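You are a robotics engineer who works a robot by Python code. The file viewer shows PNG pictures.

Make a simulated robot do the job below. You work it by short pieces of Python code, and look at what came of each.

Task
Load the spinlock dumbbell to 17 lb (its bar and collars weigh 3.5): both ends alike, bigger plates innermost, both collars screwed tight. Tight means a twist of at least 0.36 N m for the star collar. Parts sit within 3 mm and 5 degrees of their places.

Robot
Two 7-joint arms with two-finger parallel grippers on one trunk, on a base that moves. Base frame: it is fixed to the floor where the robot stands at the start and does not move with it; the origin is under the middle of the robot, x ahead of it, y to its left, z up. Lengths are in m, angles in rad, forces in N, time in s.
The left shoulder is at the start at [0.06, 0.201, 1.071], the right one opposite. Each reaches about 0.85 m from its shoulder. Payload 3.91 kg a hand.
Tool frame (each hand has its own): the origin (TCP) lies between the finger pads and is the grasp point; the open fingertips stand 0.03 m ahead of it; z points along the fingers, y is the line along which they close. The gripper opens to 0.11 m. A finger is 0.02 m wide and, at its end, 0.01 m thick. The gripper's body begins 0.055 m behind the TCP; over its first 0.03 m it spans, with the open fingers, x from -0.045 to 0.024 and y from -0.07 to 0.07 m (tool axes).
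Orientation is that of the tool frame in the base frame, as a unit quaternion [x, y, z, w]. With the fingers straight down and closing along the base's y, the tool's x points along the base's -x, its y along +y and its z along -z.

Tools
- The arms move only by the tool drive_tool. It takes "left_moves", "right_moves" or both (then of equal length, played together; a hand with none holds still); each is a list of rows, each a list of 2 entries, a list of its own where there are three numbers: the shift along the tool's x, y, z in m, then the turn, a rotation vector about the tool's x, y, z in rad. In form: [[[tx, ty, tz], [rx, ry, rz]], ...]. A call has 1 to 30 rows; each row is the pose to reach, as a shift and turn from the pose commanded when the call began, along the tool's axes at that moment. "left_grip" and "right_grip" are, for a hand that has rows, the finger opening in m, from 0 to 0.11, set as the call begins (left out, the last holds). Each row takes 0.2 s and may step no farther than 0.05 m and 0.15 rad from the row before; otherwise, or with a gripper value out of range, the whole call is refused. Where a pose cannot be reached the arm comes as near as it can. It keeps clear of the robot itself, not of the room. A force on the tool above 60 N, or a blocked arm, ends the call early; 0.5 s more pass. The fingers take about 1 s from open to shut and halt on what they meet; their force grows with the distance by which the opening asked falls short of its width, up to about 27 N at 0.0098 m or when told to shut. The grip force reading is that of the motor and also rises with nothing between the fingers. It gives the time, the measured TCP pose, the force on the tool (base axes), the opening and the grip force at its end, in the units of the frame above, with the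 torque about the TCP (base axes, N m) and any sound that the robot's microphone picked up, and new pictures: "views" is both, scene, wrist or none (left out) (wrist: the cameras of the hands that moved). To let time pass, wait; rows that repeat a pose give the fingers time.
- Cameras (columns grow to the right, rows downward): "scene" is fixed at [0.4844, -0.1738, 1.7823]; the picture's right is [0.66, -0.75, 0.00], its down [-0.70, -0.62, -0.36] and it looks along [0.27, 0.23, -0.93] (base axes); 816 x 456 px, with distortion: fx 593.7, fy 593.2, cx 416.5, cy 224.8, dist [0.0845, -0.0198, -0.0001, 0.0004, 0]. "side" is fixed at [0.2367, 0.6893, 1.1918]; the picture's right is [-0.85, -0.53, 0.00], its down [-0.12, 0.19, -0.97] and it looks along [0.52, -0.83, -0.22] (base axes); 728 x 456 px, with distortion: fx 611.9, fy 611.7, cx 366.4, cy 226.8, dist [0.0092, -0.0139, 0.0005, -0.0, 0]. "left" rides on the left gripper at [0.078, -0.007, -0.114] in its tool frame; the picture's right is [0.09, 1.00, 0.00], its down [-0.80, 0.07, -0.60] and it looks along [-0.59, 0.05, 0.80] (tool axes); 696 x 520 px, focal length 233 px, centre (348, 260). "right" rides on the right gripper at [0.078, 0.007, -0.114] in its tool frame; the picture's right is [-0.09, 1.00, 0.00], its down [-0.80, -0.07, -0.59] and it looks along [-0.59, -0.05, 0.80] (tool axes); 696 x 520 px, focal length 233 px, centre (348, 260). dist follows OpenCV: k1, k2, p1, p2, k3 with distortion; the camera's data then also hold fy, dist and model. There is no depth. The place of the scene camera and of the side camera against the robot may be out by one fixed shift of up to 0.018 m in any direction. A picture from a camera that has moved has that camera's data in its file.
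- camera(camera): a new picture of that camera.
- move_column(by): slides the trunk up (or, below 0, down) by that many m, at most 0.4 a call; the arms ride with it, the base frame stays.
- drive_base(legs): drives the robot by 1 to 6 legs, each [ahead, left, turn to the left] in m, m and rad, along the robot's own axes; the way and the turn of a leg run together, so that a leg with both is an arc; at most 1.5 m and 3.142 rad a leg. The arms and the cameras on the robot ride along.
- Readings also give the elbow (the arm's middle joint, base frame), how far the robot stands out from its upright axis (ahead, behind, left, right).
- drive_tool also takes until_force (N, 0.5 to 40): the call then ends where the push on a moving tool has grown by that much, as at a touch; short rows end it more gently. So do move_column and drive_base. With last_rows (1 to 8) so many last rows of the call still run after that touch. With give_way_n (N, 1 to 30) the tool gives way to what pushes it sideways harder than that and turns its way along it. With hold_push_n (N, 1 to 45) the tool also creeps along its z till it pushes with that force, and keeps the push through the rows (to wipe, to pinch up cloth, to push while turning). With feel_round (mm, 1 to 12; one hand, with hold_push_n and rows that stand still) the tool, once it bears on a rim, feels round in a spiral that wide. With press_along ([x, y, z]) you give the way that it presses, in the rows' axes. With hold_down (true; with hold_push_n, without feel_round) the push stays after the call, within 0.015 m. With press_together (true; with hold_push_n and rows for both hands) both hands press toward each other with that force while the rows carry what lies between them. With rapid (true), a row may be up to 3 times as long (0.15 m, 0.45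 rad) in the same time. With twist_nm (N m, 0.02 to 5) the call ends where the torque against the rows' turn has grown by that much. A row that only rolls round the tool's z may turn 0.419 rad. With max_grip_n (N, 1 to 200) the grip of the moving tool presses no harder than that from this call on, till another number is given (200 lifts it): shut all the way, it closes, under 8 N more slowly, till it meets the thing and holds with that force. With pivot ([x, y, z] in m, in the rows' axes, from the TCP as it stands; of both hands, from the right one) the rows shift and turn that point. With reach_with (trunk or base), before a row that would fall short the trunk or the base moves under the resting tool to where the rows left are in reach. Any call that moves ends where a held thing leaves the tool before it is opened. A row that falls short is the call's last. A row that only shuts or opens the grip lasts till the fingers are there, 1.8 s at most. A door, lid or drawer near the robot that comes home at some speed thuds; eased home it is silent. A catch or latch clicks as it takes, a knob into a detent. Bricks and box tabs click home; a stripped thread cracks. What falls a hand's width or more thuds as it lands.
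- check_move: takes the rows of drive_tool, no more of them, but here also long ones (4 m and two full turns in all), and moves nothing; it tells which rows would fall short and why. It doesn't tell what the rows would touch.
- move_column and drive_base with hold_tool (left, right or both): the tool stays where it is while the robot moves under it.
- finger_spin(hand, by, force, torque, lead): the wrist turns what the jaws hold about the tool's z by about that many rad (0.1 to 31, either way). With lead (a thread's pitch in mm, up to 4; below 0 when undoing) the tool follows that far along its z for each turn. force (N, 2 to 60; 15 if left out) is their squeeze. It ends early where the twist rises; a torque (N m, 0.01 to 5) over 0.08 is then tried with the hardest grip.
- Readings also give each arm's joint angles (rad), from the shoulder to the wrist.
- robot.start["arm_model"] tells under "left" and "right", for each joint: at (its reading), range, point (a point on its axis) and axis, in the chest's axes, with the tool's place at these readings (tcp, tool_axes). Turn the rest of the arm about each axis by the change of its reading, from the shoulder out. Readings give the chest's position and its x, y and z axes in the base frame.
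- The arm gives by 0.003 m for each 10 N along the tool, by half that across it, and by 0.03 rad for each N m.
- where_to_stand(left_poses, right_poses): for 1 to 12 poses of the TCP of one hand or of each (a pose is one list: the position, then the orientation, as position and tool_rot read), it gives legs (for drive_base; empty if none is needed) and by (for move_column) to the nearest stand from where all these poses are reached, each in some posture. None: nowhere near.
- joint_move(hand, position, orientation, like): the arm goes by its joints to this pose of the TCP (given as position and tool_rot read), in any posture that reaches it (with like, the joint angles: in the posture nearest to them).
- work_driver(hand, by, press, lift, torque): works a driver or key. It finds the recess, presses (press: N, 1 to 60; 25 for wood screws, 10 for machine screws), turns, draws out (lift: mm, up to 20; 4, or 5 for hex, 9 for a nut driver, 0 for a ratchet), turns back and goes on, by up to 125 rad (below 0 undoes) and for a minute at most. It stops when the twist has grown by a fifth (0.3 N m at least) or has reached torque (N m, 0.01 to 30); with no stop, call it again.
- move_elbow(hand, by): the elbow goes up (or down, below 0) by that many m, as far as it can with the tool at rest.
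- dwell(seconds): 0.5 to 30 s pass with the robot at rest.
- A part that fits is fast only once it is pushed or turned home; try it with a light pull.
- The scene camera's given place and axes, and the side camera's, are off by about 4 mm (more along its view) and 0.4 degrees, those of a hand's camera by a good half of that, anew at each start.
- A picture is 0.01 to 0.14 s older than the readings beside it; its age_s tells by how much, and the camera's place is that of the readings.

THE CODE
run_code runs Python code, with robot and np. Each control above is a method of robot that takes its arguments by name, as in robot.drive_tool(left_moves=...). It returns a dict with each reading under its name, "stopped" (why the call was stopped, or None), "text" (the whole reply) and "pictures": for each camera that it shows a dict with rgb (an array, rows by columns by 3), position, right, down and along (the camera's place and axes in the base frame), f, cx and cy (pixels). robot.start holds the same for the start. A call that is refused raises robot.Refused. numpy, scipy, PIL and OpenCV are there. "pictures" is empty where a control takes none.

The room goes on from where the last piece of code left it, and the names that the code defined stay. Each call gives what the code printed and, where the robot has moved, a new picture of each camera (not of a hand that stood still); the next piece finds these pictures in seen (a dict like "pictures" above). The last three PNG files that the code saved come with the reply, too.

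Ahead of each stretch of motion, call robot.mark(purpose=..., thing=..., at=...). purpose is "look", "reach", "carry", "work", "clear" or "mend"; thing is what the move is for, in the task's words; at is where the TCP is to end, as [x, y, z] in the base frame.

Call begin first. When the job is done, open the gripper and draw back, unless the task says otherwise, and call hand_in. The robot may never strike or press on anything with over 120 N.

Request:
begin()

```text
The code runs in /workdir/runs/start0.
t: 0.0
left_position: [0.3867, 0.2219, 1.166]
left_tool_rot: [0.0, 1.0, -0.001, 0.0]
left_wrist_force: [-0.1, 0.7, 0.1]
left_ft_torque: [-0.01, 0.03, 0.01]
left_finger_gap: 0.1103
left_grip_force: 0.0
left_joint angles: [-0.241, 0.082, 0.009, 1.655, -0.34, 1.499, 0.29]
left_elbow: [0.088, 0.3127, 1.3895]
right_position: [0.3529, -0.1334, 1.2154]
right_tool_rot: [0.0, 1.0, 0.0, -0.001]
right_wrist_force: [0.0, 0.0, 0.1]
right_ft_torque: [-0.02, 0.01, 0.0]
right_finger_gap: 0.1101
right_grip_force: 0.0
right_joint angles: [-0.302, 0.103, 0.284, 1.581, -0.319, 1.656, 0.592]
right_elbow: [0.0906, -0.3086, 1.3888]
trunk travel left (down, up): [-0.515, 0.075]
robot x, y, heading: [0.0027, 0.0007, 0.002]
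stands out: [0.433, 0.287, 0.381, 0.383]
chest position: [0.001, -0.0002, 1.075]
chest axes: [[1.0, 0.0, -0.0012], [0.0, 1.0, -0.0001], [0.0012, 0.0001, 1.0]]
at 0 s; pictures: scene, right, left, side
```

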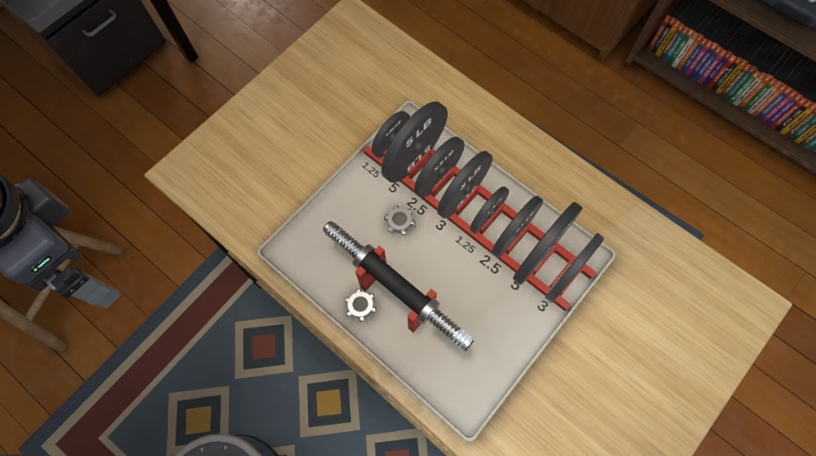

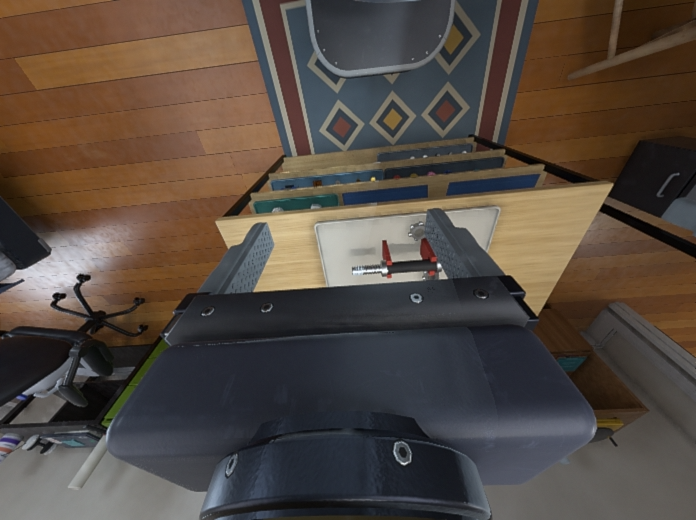

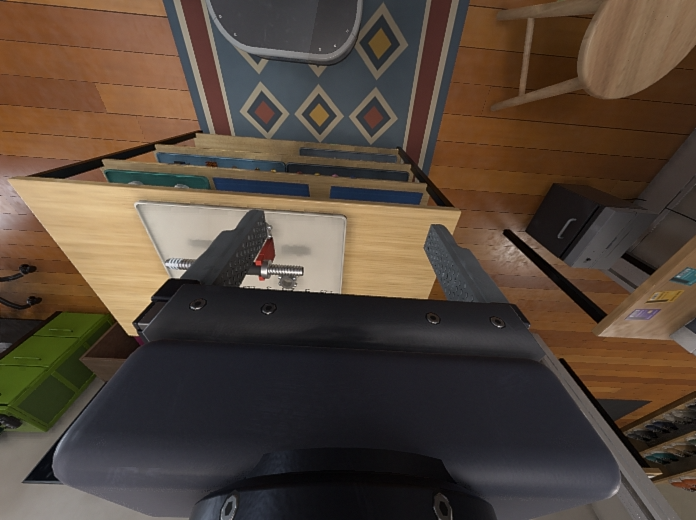

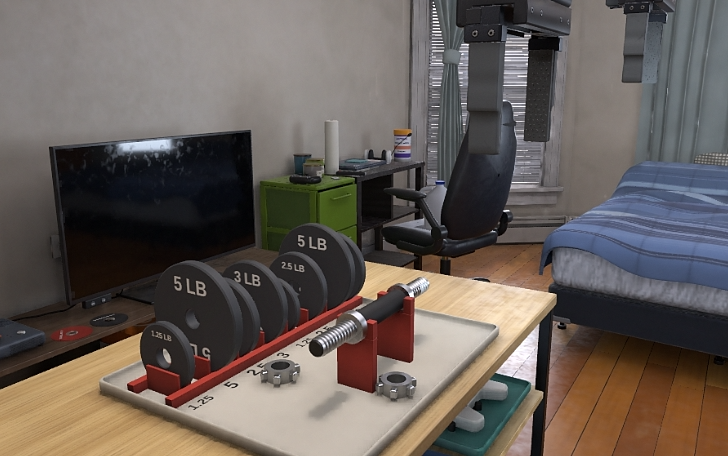

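```python
import cv2, json
from PIL import Image
S=robot.start
print(S.keys())
print(json.dumps(S['arm_model'],default=lambda o:np.array(o).tolist()))
for k,p in S['pictures'].items():
    print(k,{a:(b if a!='rgb' else b.shape) for a,b in p.items()})
def crop(p,x0,y0,x1,y1,s,name,grid=0):
    im=p['rgb'] if isinstance(p,dict) else p
    c=im[y0:y1,x0:x1]
    c=cv2.resize(c,None,fx=s,fy=s,interpolation=cv2.INTER_CUBIC)
    c=np.ascontiguousarray(c)
    if grid:
        for x in range((x0//grid+1)*grid,x1,grid):
            X=int((x-x0+0.5)*s); cv2.line(c,(X,0),(X,8),(0,255,0),1); cv2.putText(c,str(x),(X-12,20),0,0.4,(0,255,0),1)
        for y in range((y0//grid+1)*grid,y1,grid):
            Y=int((y-y0+0.5)*s); cv2.line(c,(0,Y),(8,Y),(0,255,0),1); cv2.putText(c,str(y),(10,Y+4),0,0.4,(0,255,0),1)
    Image.fromarray(c).save(name)
    return c
P0=S['pictures']
crop(P0['scene'],340,90,630,330,5,'a.png',20)
crop(P0['scene'],300,190,500,370,6,'b.png',20)
crop(P0['side'],90,210,510,456,4,'c.png',20)
```

```text
dict_keys(['stopped', 'text', 't', 'left_position', 'left_tool_rot', 'left_wrist_force', 'left_ft_torque', 'left_finger_gap', 'left_grip_force', 'left_joint angles', 'left_elbow', 'right_position', 'right_tool_rot', 'right_wrist_force', 'right_ft_torque', 'right_finger_gap', 'right_grip_force', 'right_joint angles', 'right_elbow', 'trunk travel left (down, up)', 'robot x, y, heading', 'stands out', 'chest position', 'chest axes', 'pictures', 'arm_model'])
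{"left": {"at": [-0.24068, 0.08151, 0.00803, 1.6544, -0.34034, 1.49959, 0.28938], "range": [[-2.25147, 2.25147], [-1.46608, 2.05949], [-2.56563, 2.56563], [0.03491, 2.6529], [-2.86234, 2.86234], [-2.00713, 2.00713], [-3.00197, 3.00197]], "point": [[0.0589, 0.1461, -0.1549], [0.0587, 0.2013, -0.0037], [0.0666, 0.234, 0.0919], [0.0851, 0.3106, 0.3151], [0.1805, 0.2822, 0.3081], [0.3834, 0.2218, 0.2933], [0.3835, 0.2218, 0.2233]], "axis": [[-0.0011, 0.3428, 0.9394], [0.2388, 0.9123, -0.3326], [-0.0779, -0.3234, -0.9431], [0.2466, 0.9103, -0.3325], [-0.9561, 0.2846, 0.0699], [0.2853, 0.9584, 0.0005], [-0.0014, -0.0002, 1.0]], "slides": [false, false, false, false, false, false, false], "tcp": [0.3837, 0.2218, 0.0883], "tool_axes": [[-1.0, -0.0001, -0.0014], [-0.0001, 1.0, 0.0002], [0.0014, 0.0002, -1.0]]}, "right": {"at": [-0.30264, 0.10332, 0.28362, 1.58144, -0.3194, 1.65667, 0.59184], "range": [[-2.25147, 2.25147], [-1.46608, 2.05949], [-2.56563, 2.56563], [0.03491, 2.6529], [-2.86234, 2.86234], [-2.00713, 2.00713], [-3.00197, 3.00197]], "point": [[0.0589, -0.1464, -0.1549], [0.0587, -0.2016, -0.0037], [0.0686, -0.2332, 0.0921], [0.0916, -0.3071, 0.3157], [0.1742, -0.2517, 0.3244], [0.3496, -0.1338, 0.3429], [0.3497, -0.1338, 0.2729]], "axis": [[0.0011, 0.343, -0.9393], [-0.2984, 0.8966, 0.3271], [0.0974, -0.3123, 0.945], [-0.5522, 0.773, 0.3124], [0.8269, 0.5555, 0.0871], [-0.5576, 0.8301, -0.0004], [0.0013, 0.0004, -1.0]], "slides": [false, false, false, false, false, false, false], "tcp": [0.3499, -0.1337, 0.1379], "tool_axes": [[-1.0, 0.0003, -0.0013], [0.0003, 1.0, 0.0004], [0.0013, 0.0004, -1.0]]}}
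scene {'position': array([ 0.4844, -0.1738,  1.7823]), 'right': array([ 0.6591, -0.752 ,  0.    ]), 'down': array([-0.7027, -0.6159, -0.3561]), 'along': array([ 0.2678,  0.2347, -0.9344]), 'f': 593.7, 'cx': 416.5, 'cy': 224.8, 'fy': 593.2, 'dist': array([ 0.0845, -0.0198, -0.0001,  0.0004,  0.    ]), 'model': 'radial', 'age_s': 0.11, 'rgb': (456, 816, 3)}
right {'position': array([ 0.2739, -0.126 ,  1.3295]), 'right': array([ 0.0888,  0.9961, -0.0016]), 'down': array([ 0.8014, -0.0704,  0.594 ]), 'along': array([ 0.5916, -0.0541, -0.8045]), 'f': 232.8, 'cx': 348.0, 'cy': 260.0, 'age_s': 0.044, 'rgb': (520, 696, 3)}
left {'position': array([0.3072, 0.2149, 1.2792]), 'right': array([-8.88e-02,  9.96e-01, -8.00e-04]), 'down': array([0.8017, 0.0719, 0.5934]), 'along': array([ 0.5912,  0.0521, -0.8049]), 'f': 232.8, 'cx': 348.0, 'cy': 260.0, 'age_s': 0.032, 'rgb': (520, 696, 3)}
side {'position': array([0.2367, 0.6893, 1.1918]), 'right': array([-0.847 , -0.5315,  0.    ]), 'down': array([-0.1193,  0.1901, -0.9745]), 'along': array([ 0.518 , -0.8254, -0.2244]), 'f': 611.9, 'cx': 366.4, 'cy': 226.8, 'fy': 611.7, 'dist': array([ 0.0092, -0.0139,  0.0005, -0.    ,  0.    ]), 'model': 'radial', 'age_s': 0.112, 'rgb': (456, 728, 3)}
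at 0 s; pictures: a.png, b.png, c.png
```

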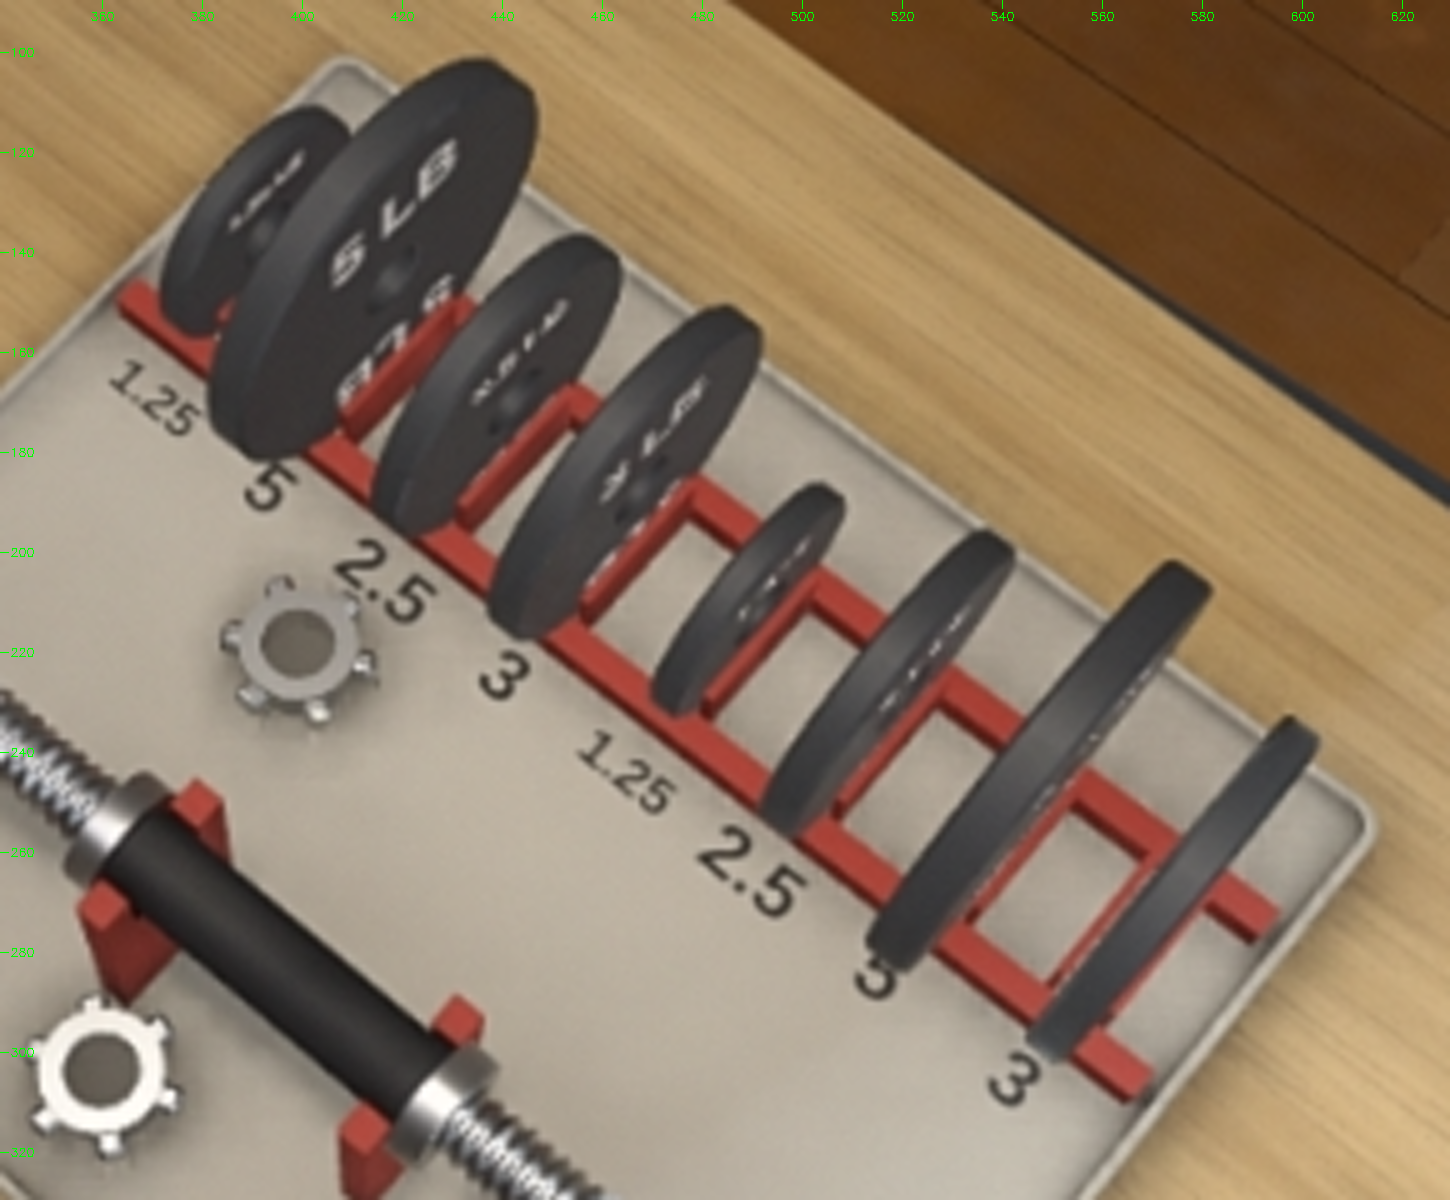

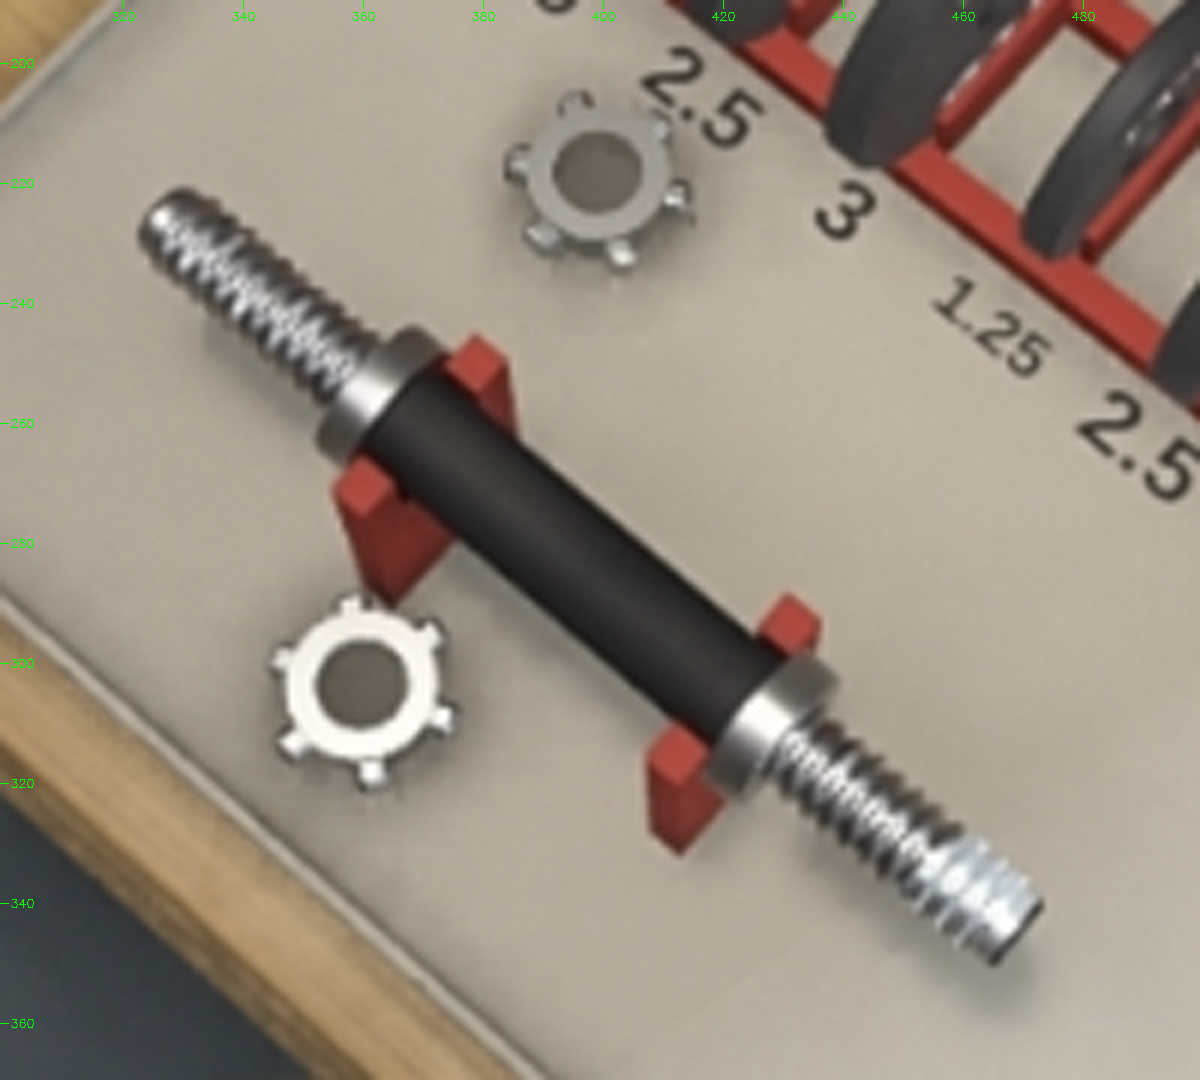

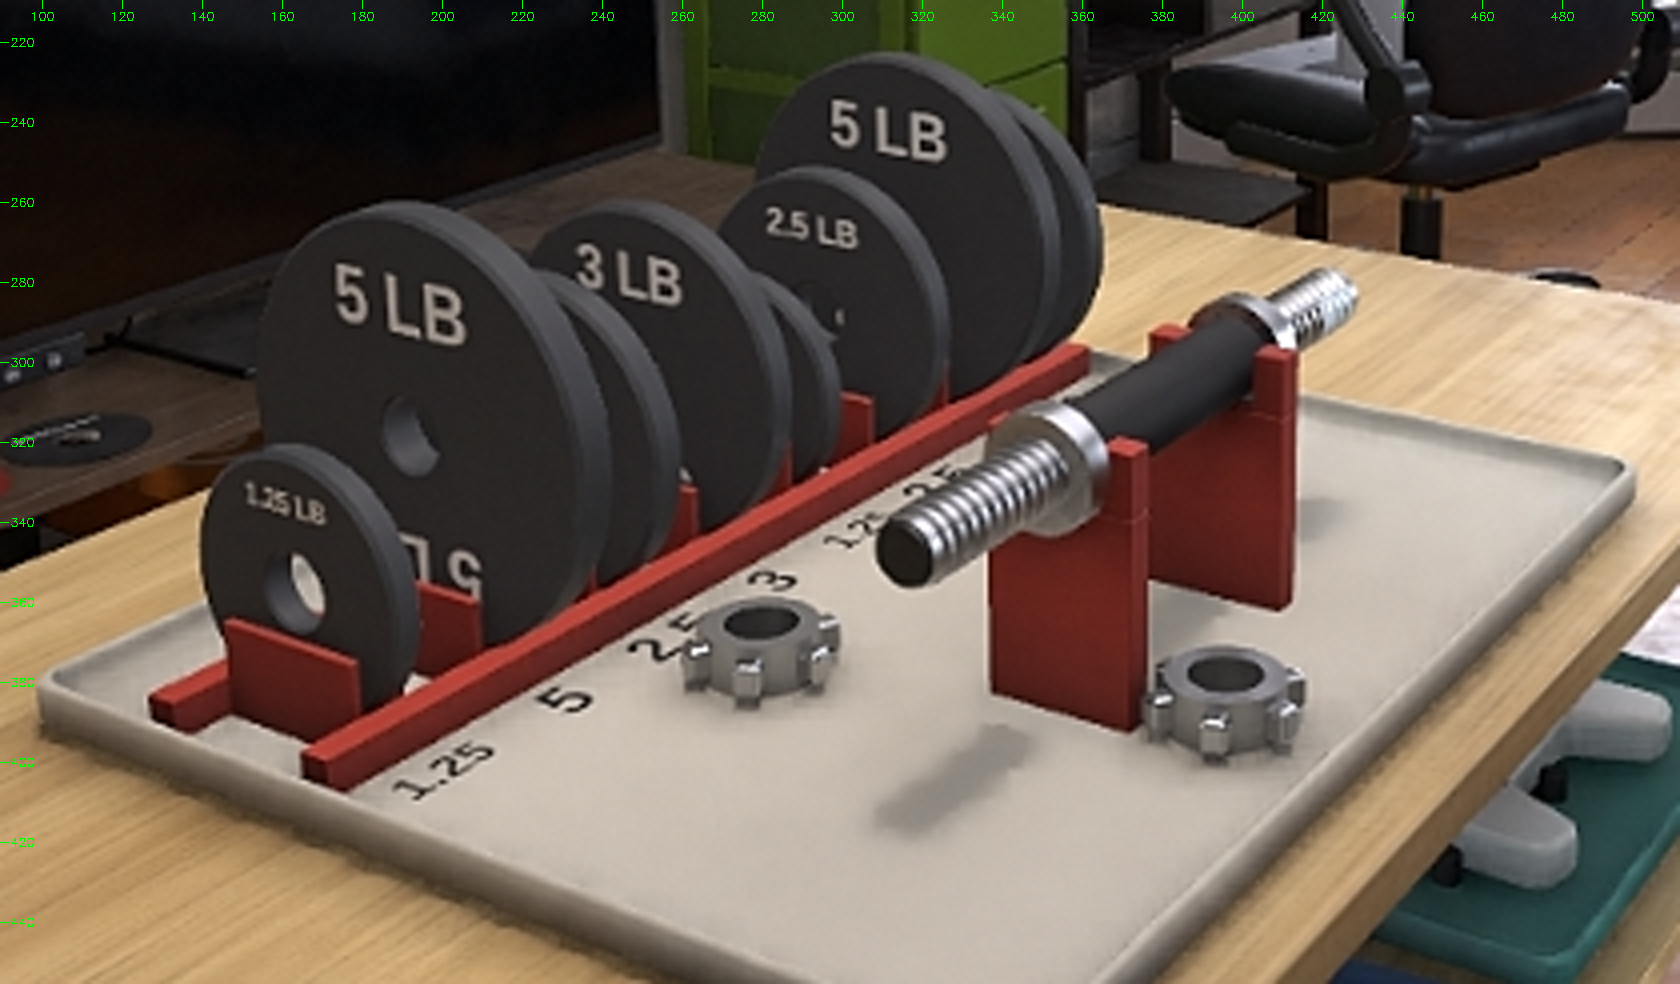

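```python
def avgpic(cam,n=6):
    ims=[]
    for i in range(n):
        r=robot.camera(camera=cam); p=r['pictures'][cam]; ims.append(p['rgb'].astype(np.float32))
    p=dict(p); p['rgbf']=np.mean(ims,0); p['rgb']=np.clip(p['rgbf']+0.5,0,255).astype(np.uint8); p['sd']=float(np.std(ims,0).mean())
    return p
A0={c:avgpic(c) for c in ['scene','side','left','right']}
print({c:A0[c]['sd'] for c in A0})
crop(A0['left'],125,190,365,305,6,'a.png',20)
crop(A0['right'],300,195,510,300,7,'b.png',20)
crop(A0['side'],295,265,445,410,9,'c.png',10)
```

```text
{'scene': 0.6635224223136902, 'side': 0.6965579986572266, 'left': 2.7175774574279785, 'right': 5.382139682769775}
at 0 s; pictures: a.png, b.png, c.png
```

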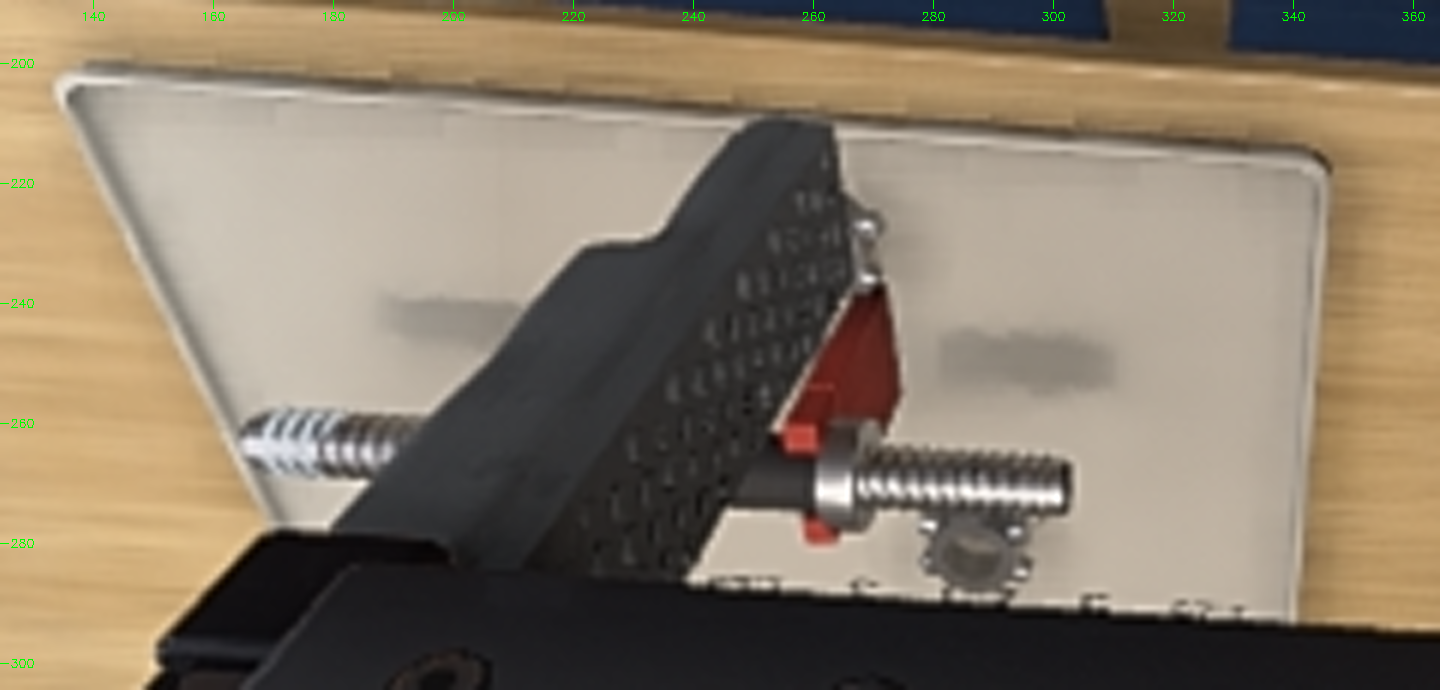

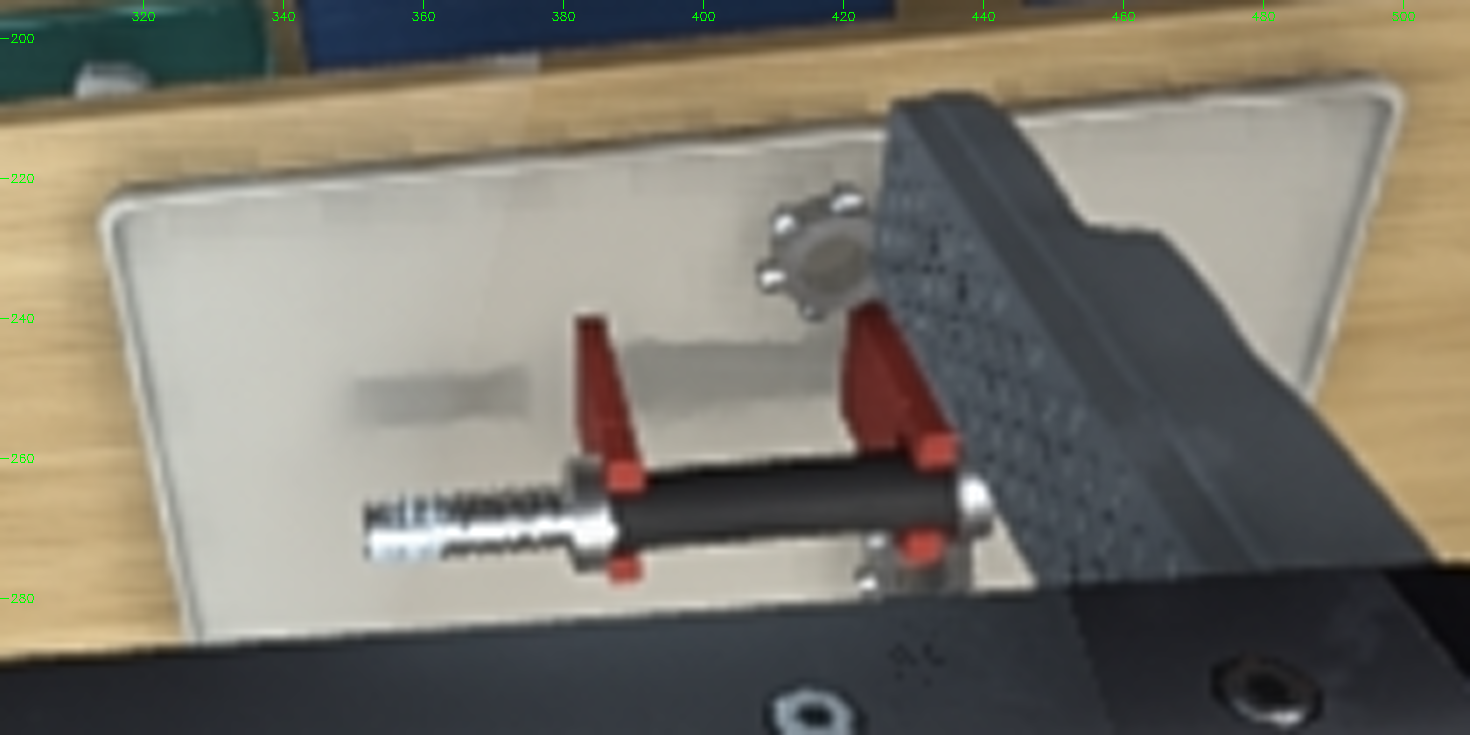

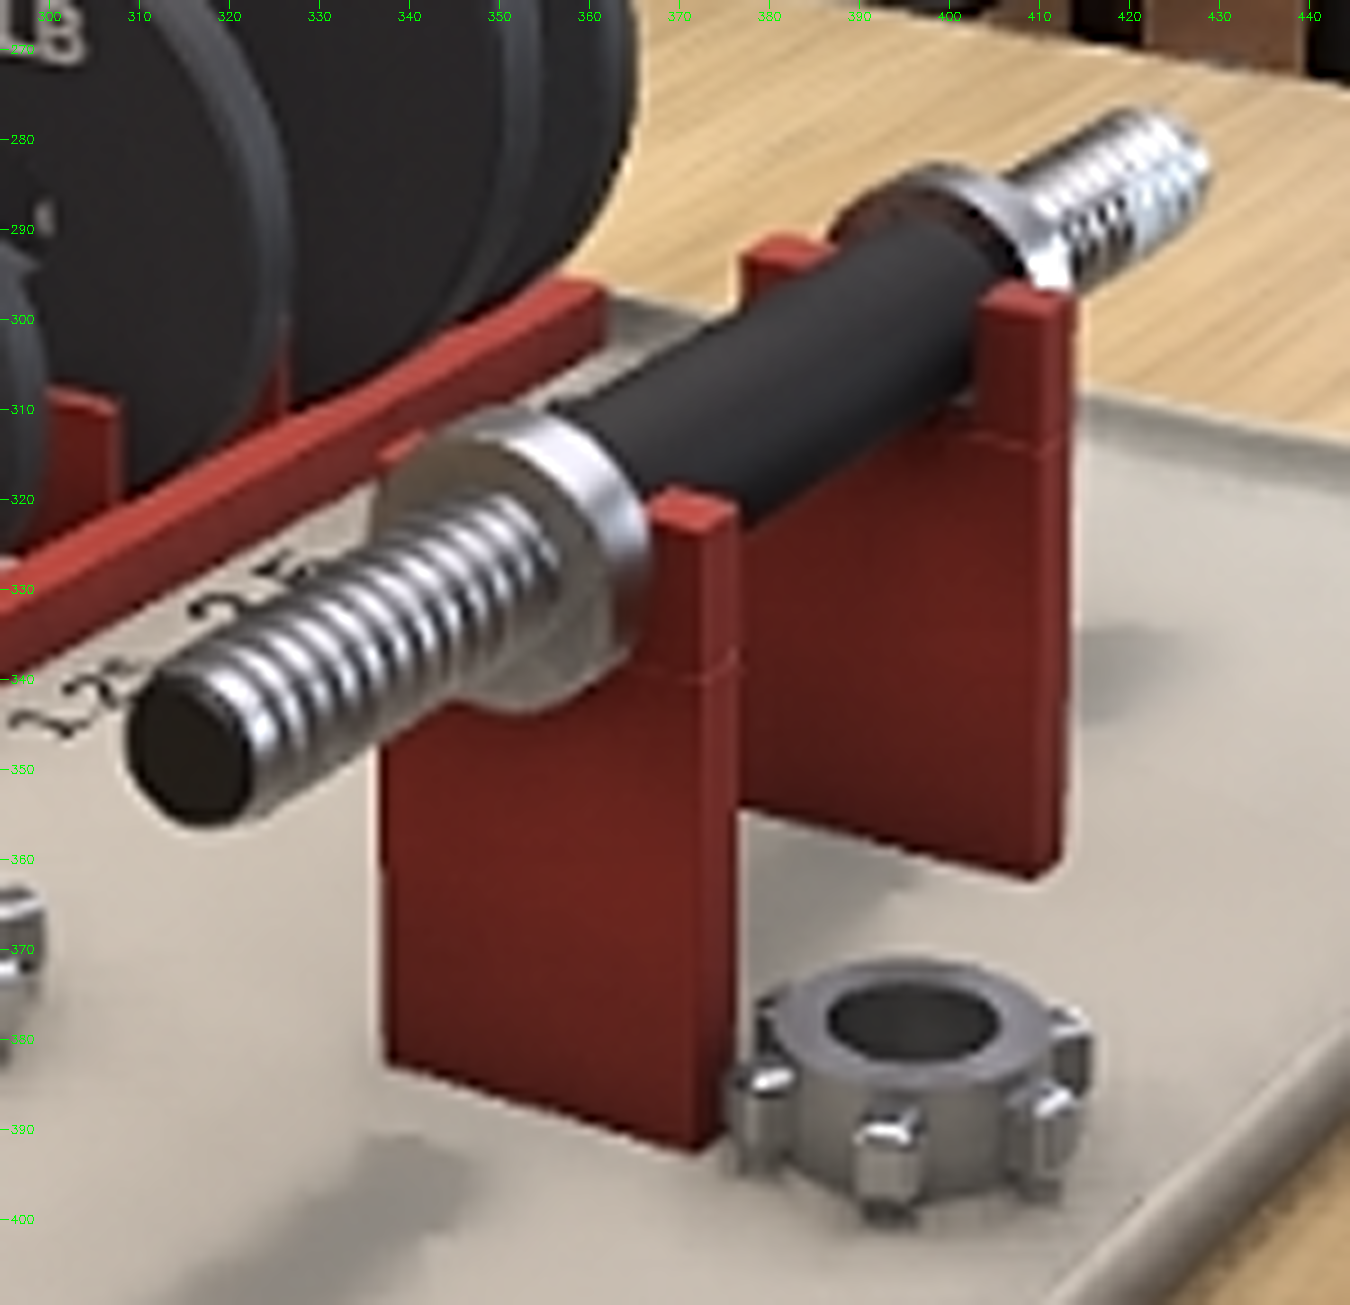

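```python
def tiles(items,name,s=12,h=14,cols=4):
    T=[]
    for p,(x,y) in items:
        im=p['rgb']; im=cv2.copyMakeBorder(im,h,h,h,h,cv2.BORDER_CONSTANT)
        x=int(round(x));y=int(round(y))
        c=np.ascontiguousarray(cv2.resize(im[y:y+2*h+1,x:x+2*h+1],None,fx=s,fy=s,interpolation=cv2.INTER_CUBIC))
        m=int((h+.5)*s); cv2.drawMarker(c,(m,m),(0,255,0),cv2.MARKER_CROSS,12,1); cv2.putText(c,f'{x},{y}',(5,15),0,0.5,(0,255,0),1)
        T.append(c)
    while len(T)%cols: T.append(np.zeros_like(T[0]))
    Image.fromarray(np.vstack([np.hstack(T[i:i+cols]) for i in range(0,len(T),cols)])).save(name)
tiles([(A0['scene'],(146,175)),(A0['left'],(460,210)),(A0['right'],(613,183)),(A0['scene'],(791,305)),(A0['right'],(216,219)),(A0['left'],(10,179)),(A0['side'],(556,295)),(A0['scene'],(364,149))],'a.png')
crop(A0['side'],440,0,700,170,6,'b.png',20)
crop(A0['scene'],0,160,140,330,7,'c.png',20)
```

```text
at 0 s; pictures: a.png, b.png, c.png
```

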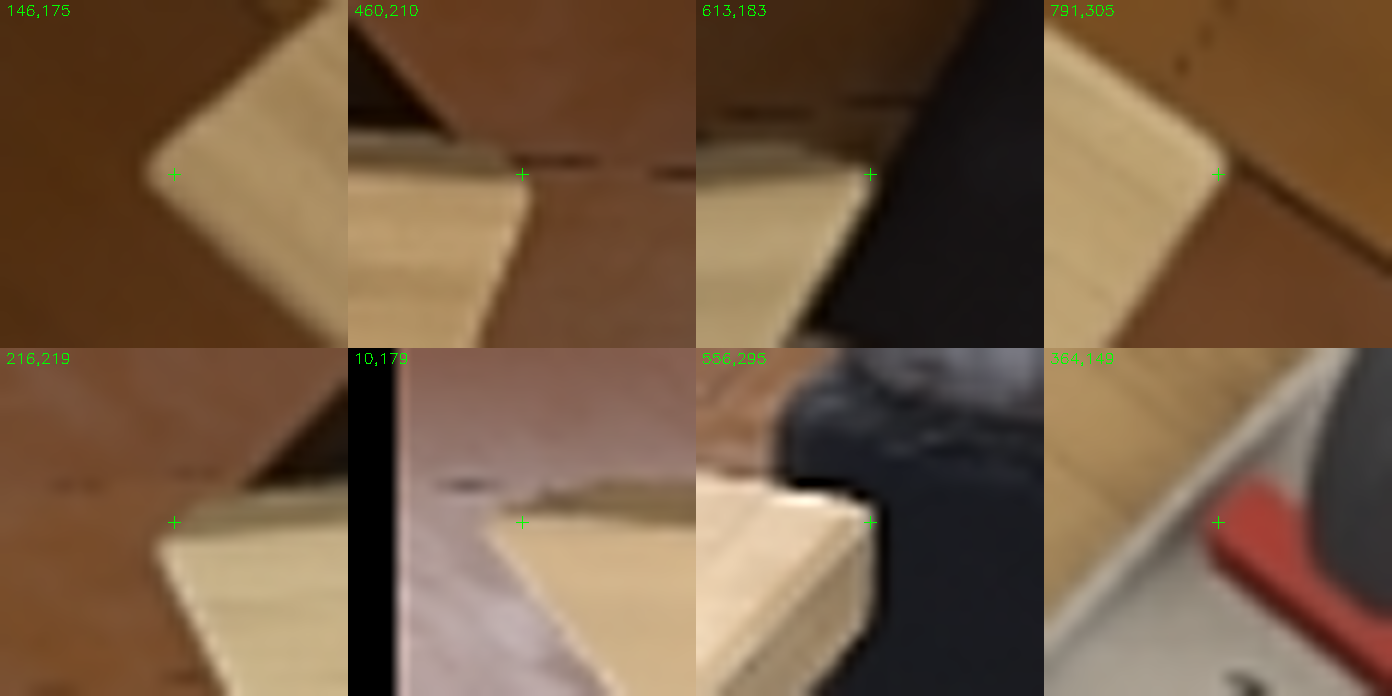

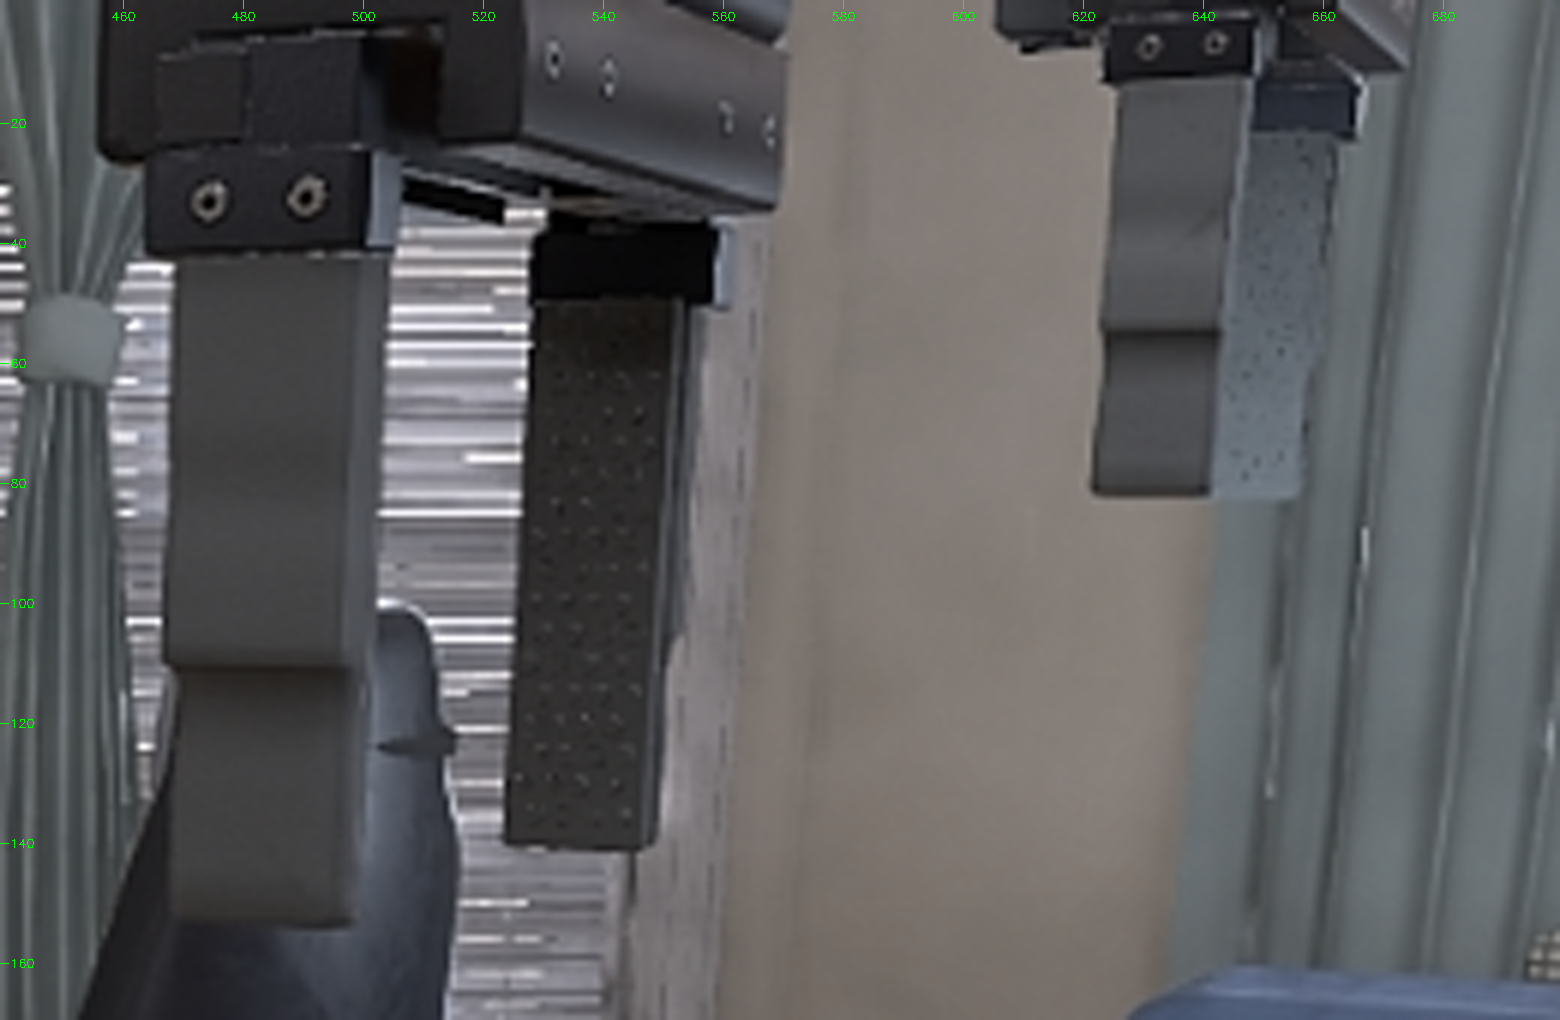

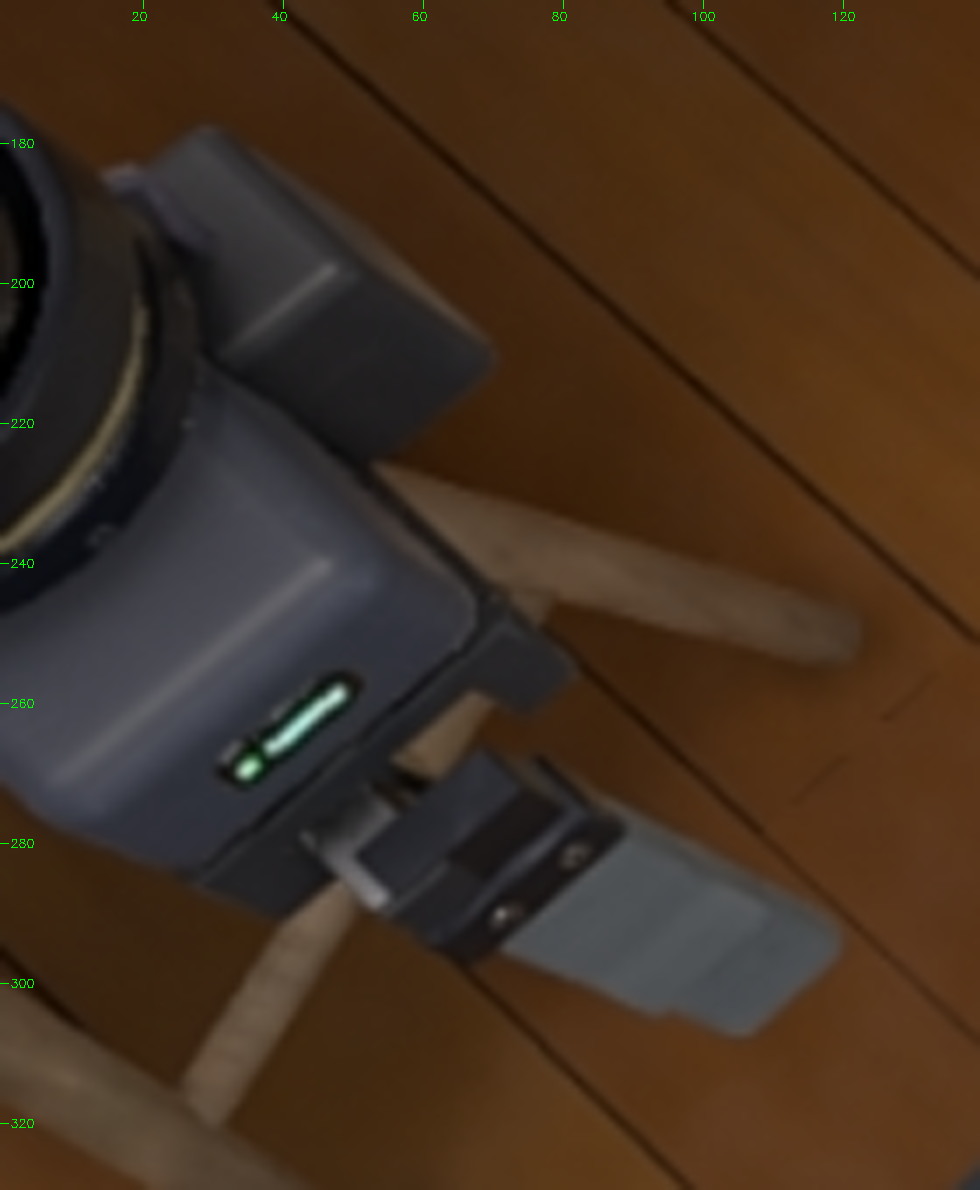

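```python
from scipy.spatial.transform import Rotation as Ro, Slerp
from scipy.optimize import least_squares
np.set_printoptions(precision=4,suppress=True,linewidth=150)
def camR(p):
    M=np.array([p['right'],p['down'],p['along']]); U,_,V=np.linalg.svd(M); return U@V
def adj(p,d):
    # d: 3 shift (camera axes) + 3 rot (camera axes)
    R=camR(p); q=dict(p); q['position']=np.array(p['position'])+R.T@d[:3]
    R2=Ro.from_rotvec(d[3:]).as_matrix()@R
    q['right'],q['down'],q['along']=R2; return q
def proj(p,X):
    X=np.atleast_2d(X); c=(X-p['position'])@np.array([p['right'],p['down'],p['along']]).T
    x=c[:,0]/c[:,2]; y=c[:,1]/c[:,2]
    if 'dist' in p:
        k1,k2,p1,p2,k3=p['dist']; r2=x*x+y*y; g=1+k1*r2+k2*r2**2+k3*r2**3
        x,y=x*g+2*p1*x*y+p2*(r2+2*x*x), y*g+p1*(r2+2*y*y)+2*p2*x*y
    return np.c_[p['f']*x+p['cx']-0.5,p.get('fy',p['f'])*y+p['cy']-0.5]
def ray(p,uv):
    K=np.array([[p['f'],0,p['cx']-.5],[0,p.get('fy',p['f']),p['cy']-.5],[0,0,1]])
    n=cv2.undistortPoints(np.array(uv,float).reshape(1,1,2),K,np.array(p.get('dist',np.zeros(5)),float)).ravel()
    d=n[0]*p['right']+n[1]*p['down']+p['along']; return d/np.linalg.norm(d)
def tri(obs):
    A=np.zeros((3,3));b=np.zeros(3)
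    for p,uv in obs:
        d=ray(p,uv);M=np.eye(3)-np.outer(d,d);A+=M;b+=M@p['position']
    return np.linalg.solve(A,b)
def onplane(p,uv,ax,v):
    d=ray(p,uv); return p['position']+d*(v-p['position'][ax])/d[ax]
def tool(r,h): return np.array(r[h+'_position']),Ro.from_quat(r[h+'_tool_rot'])
pts={
'postLN':{'scene':(360.3,270.7),'side':(371.7,320.8),'left':(258.0,262.5),'right':(433.2,258.8)},
'postLF':{'scene':(379.0,250.0),'left':(261.3,277.6),'right':(431.1,272.5)},
'postRN':{'scene':(412.3,314.8),'side':(408.6,297.9),'right':(388.9,262.5)},
'postRF':{'scene':(431.0,293.4),'side':(382.1,292.3),'right':(388.8,275.3)},
'colA':{'scene':(359.8,303.7),'side':(395.9,378.1),'right':(418.9,232.1)},
'colB':{'scene':(399.2,218.2),'side':(280.0,365.0),'left':(286.2,282.0)},
'tabNL':{'scene':(143.2,175),'left':(461,210.7),'right':(613.5,183)},
'tabNR':{'right':(214.5,220.7),'left':(7,178.3),'side':(556.7,293.6)},
}
pl,Rl=tool(S,'left');pr,Rr=tool(S,'right')
known=[('side',pl+Rl.apply([0,-.055,.03]),(534.8,140.9)),('side',pl+Rl.apply([0,.063,.03]),(481.9,153.7)),('side',pr+Rr.apply([0,.063,.03]),(631.2,82)),('side',pr+Rr.apply([0.01,-.055,.03]),(656,82.3)),('scene',pl+Rl.apply([0,-.063,.03]),(112.7,300.8))]
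cams=['scene','side','left','right']
for c,X,uv in known: print(c,proj(A0[c],X),uv)
X0=np.array([tri([(A0[c],uv) for c,uv in o.items()]) for o in pts.values()])
def unpack(v):
    sh=v[:3]; C={};D={}
    for i,c in enumerate(cams):
        d=v[3+6*i:9+6*i].copy()
        if i<2: d[:3]+=camR(A0[c])@sh
        C[c]=adj(A0[c],d);D[c]=d
    return C,v[27:].reshape(-1,3),D
def res(v):
    C,X,_=unpack(v); r=[v[:3]/0.01]
    for i in range(4):
        k=1 if i<2 else .55
        r.append(v[3+6*i:9+6*i]/(k*np.array([.0025,.0025,.004,.0045,.0045,.0045])))
    for x,o in zip(X,pts.values()):
        for c,uv in o.items(): r.append((proj(C[c],x)[0]-uv)/0.4)
    for c,x,uv in known: r.append((proj(C[c],x)[0]-uv)/1.0)
    r.append([(X[i,2]-X[0,2])/0.0003 for i in (1,2,3)]+[(X[4,2]-X[5,2])/0.0003,(X[6,2]-X[7,2])/0.0003])
    return np.concatenate(r)
sol=least_squares(res,np.r_[np.zeros(27),X0.ravel()])
C0,X,D0=unpack(sol.x); print(sol.cost,sol.x[:3]); print(sol.x[3:27].reshape(4,6))
cov=np.linalg.inv(sol.jac.T@sol.jac); sd=np.sqrt(np.diag(cov))[27:].reshape(-1,3)
for n,x,s in zip(pts,X,sd): print(n,x,s)
```

```text
side [[542.7863 152.4411]] (534.8, 140.9)
side [[492.8001 168.1924]] (481.9, 153.7)
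side [[637.5965  91.1646]] (631.2, 82)
side [[661.3818  90.4608]] (656, 82.3)
scene [[125.6981 310.8788]] (112.7, 300.8)
13.781298623730052 [-0.0044 -0.0063 -0.0115]
[[ 0.0012  0.0004  0.0055  0.0033 -0.0048 -0.0008]
 [ 0.001  -0.0012 -0.0031  0.0008  0.0004 -0.0005]
 [-0.     -0.0003  0.     -0.0003  0.0028 -0.0009]
 [ 0.0001  0.0014 -0.0036  0.0019 -0.0031 -0.0011]]
postLN [0.6207 0.0499 0.8839] [0.0014 0.0011 0.0018]
postLF [0.6645 0.0511 0.8838] [0.0016 0.0012 0.0018]
postRN [ 0.6222 -0.0551  0.8838] [0.0014 0.0013 0.0018]
postRF [ 0.6657 -0.0546  0.8838] [0.0016 0.0013 0.0018]
colA [0.5922 0.0335 0.8039] [0.0014 0.0012 0.0022]
colB [0.7474 0.0847 0.8039] [0.0021 0.0013 0.0023]
tabNL [0.5137 0.496  0.7751] [0.0016 0.0026 0.0031]
tabNR [ 0.5257 -0.5013  0.7751] [0.0019 0.004  0.0031]
at 0 s; pictures: none, as the robot has not moved
```

```python
sc,sd_=C0['scene'],C0['side']
print('stand foot LN', tri([(sd_,(372.0,392.7)),(C0['left'],(272.0,236.7))]))
print('rail near-left top corner',tri([(sc,(362.7,149.5)),(sd_,(172.6,399.8))]))
print('rail near-right top corner',tri([(sc,(565.3,308.5)),(sd_,(361.8,296.5))]))
print('bar left end',tri([(sd_,(315.6,347.6)),(C0['left'],(302.7,270.7)),(sc,(325.7,224.7))]))
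print('bar right end',tri([(C0['right'],(351.7,270.2)),(sc,(469.6,345.3))]))
for n,a,b in [('1.25L',(393,117.5),(165,321.5)),('5L',(415,113.5),(190,261)),('3L',(467.5,166),(250,260.5)),('2.5R',(519,215),(296,252)),('5R',(551,230),(312,224))]:
    print(n,tri([(sc,a),(sd_,b)]))
crop(A0['side'],110,240,310,420,7,'a.png',10)
crop(A0['side'],230,210,390,350,8,'b.png',10)
```

```text
stand foot LN [0.6167 0.054  0.7851]
rail near-left top corner [0.8044 0.2247 0.8001]
rail near-right top corner [ 0.8099 -0.2248  0.7988]
bar left end [0.6408 0.144  0.8784]
bar right end [ 0.6452 -0.1476  0.8759]
1.25L [0.853  0.1907 0.8832]
5L [0.8528 0.1412 0.9524]
3L [0.8491 0.0286 0.9254]
2.5R [ 0.8445 -0.0796  0.9129]
5R [ 0.8449 -0.1312  0.9488]
at 0 s; pictures: a.png, b.png
```

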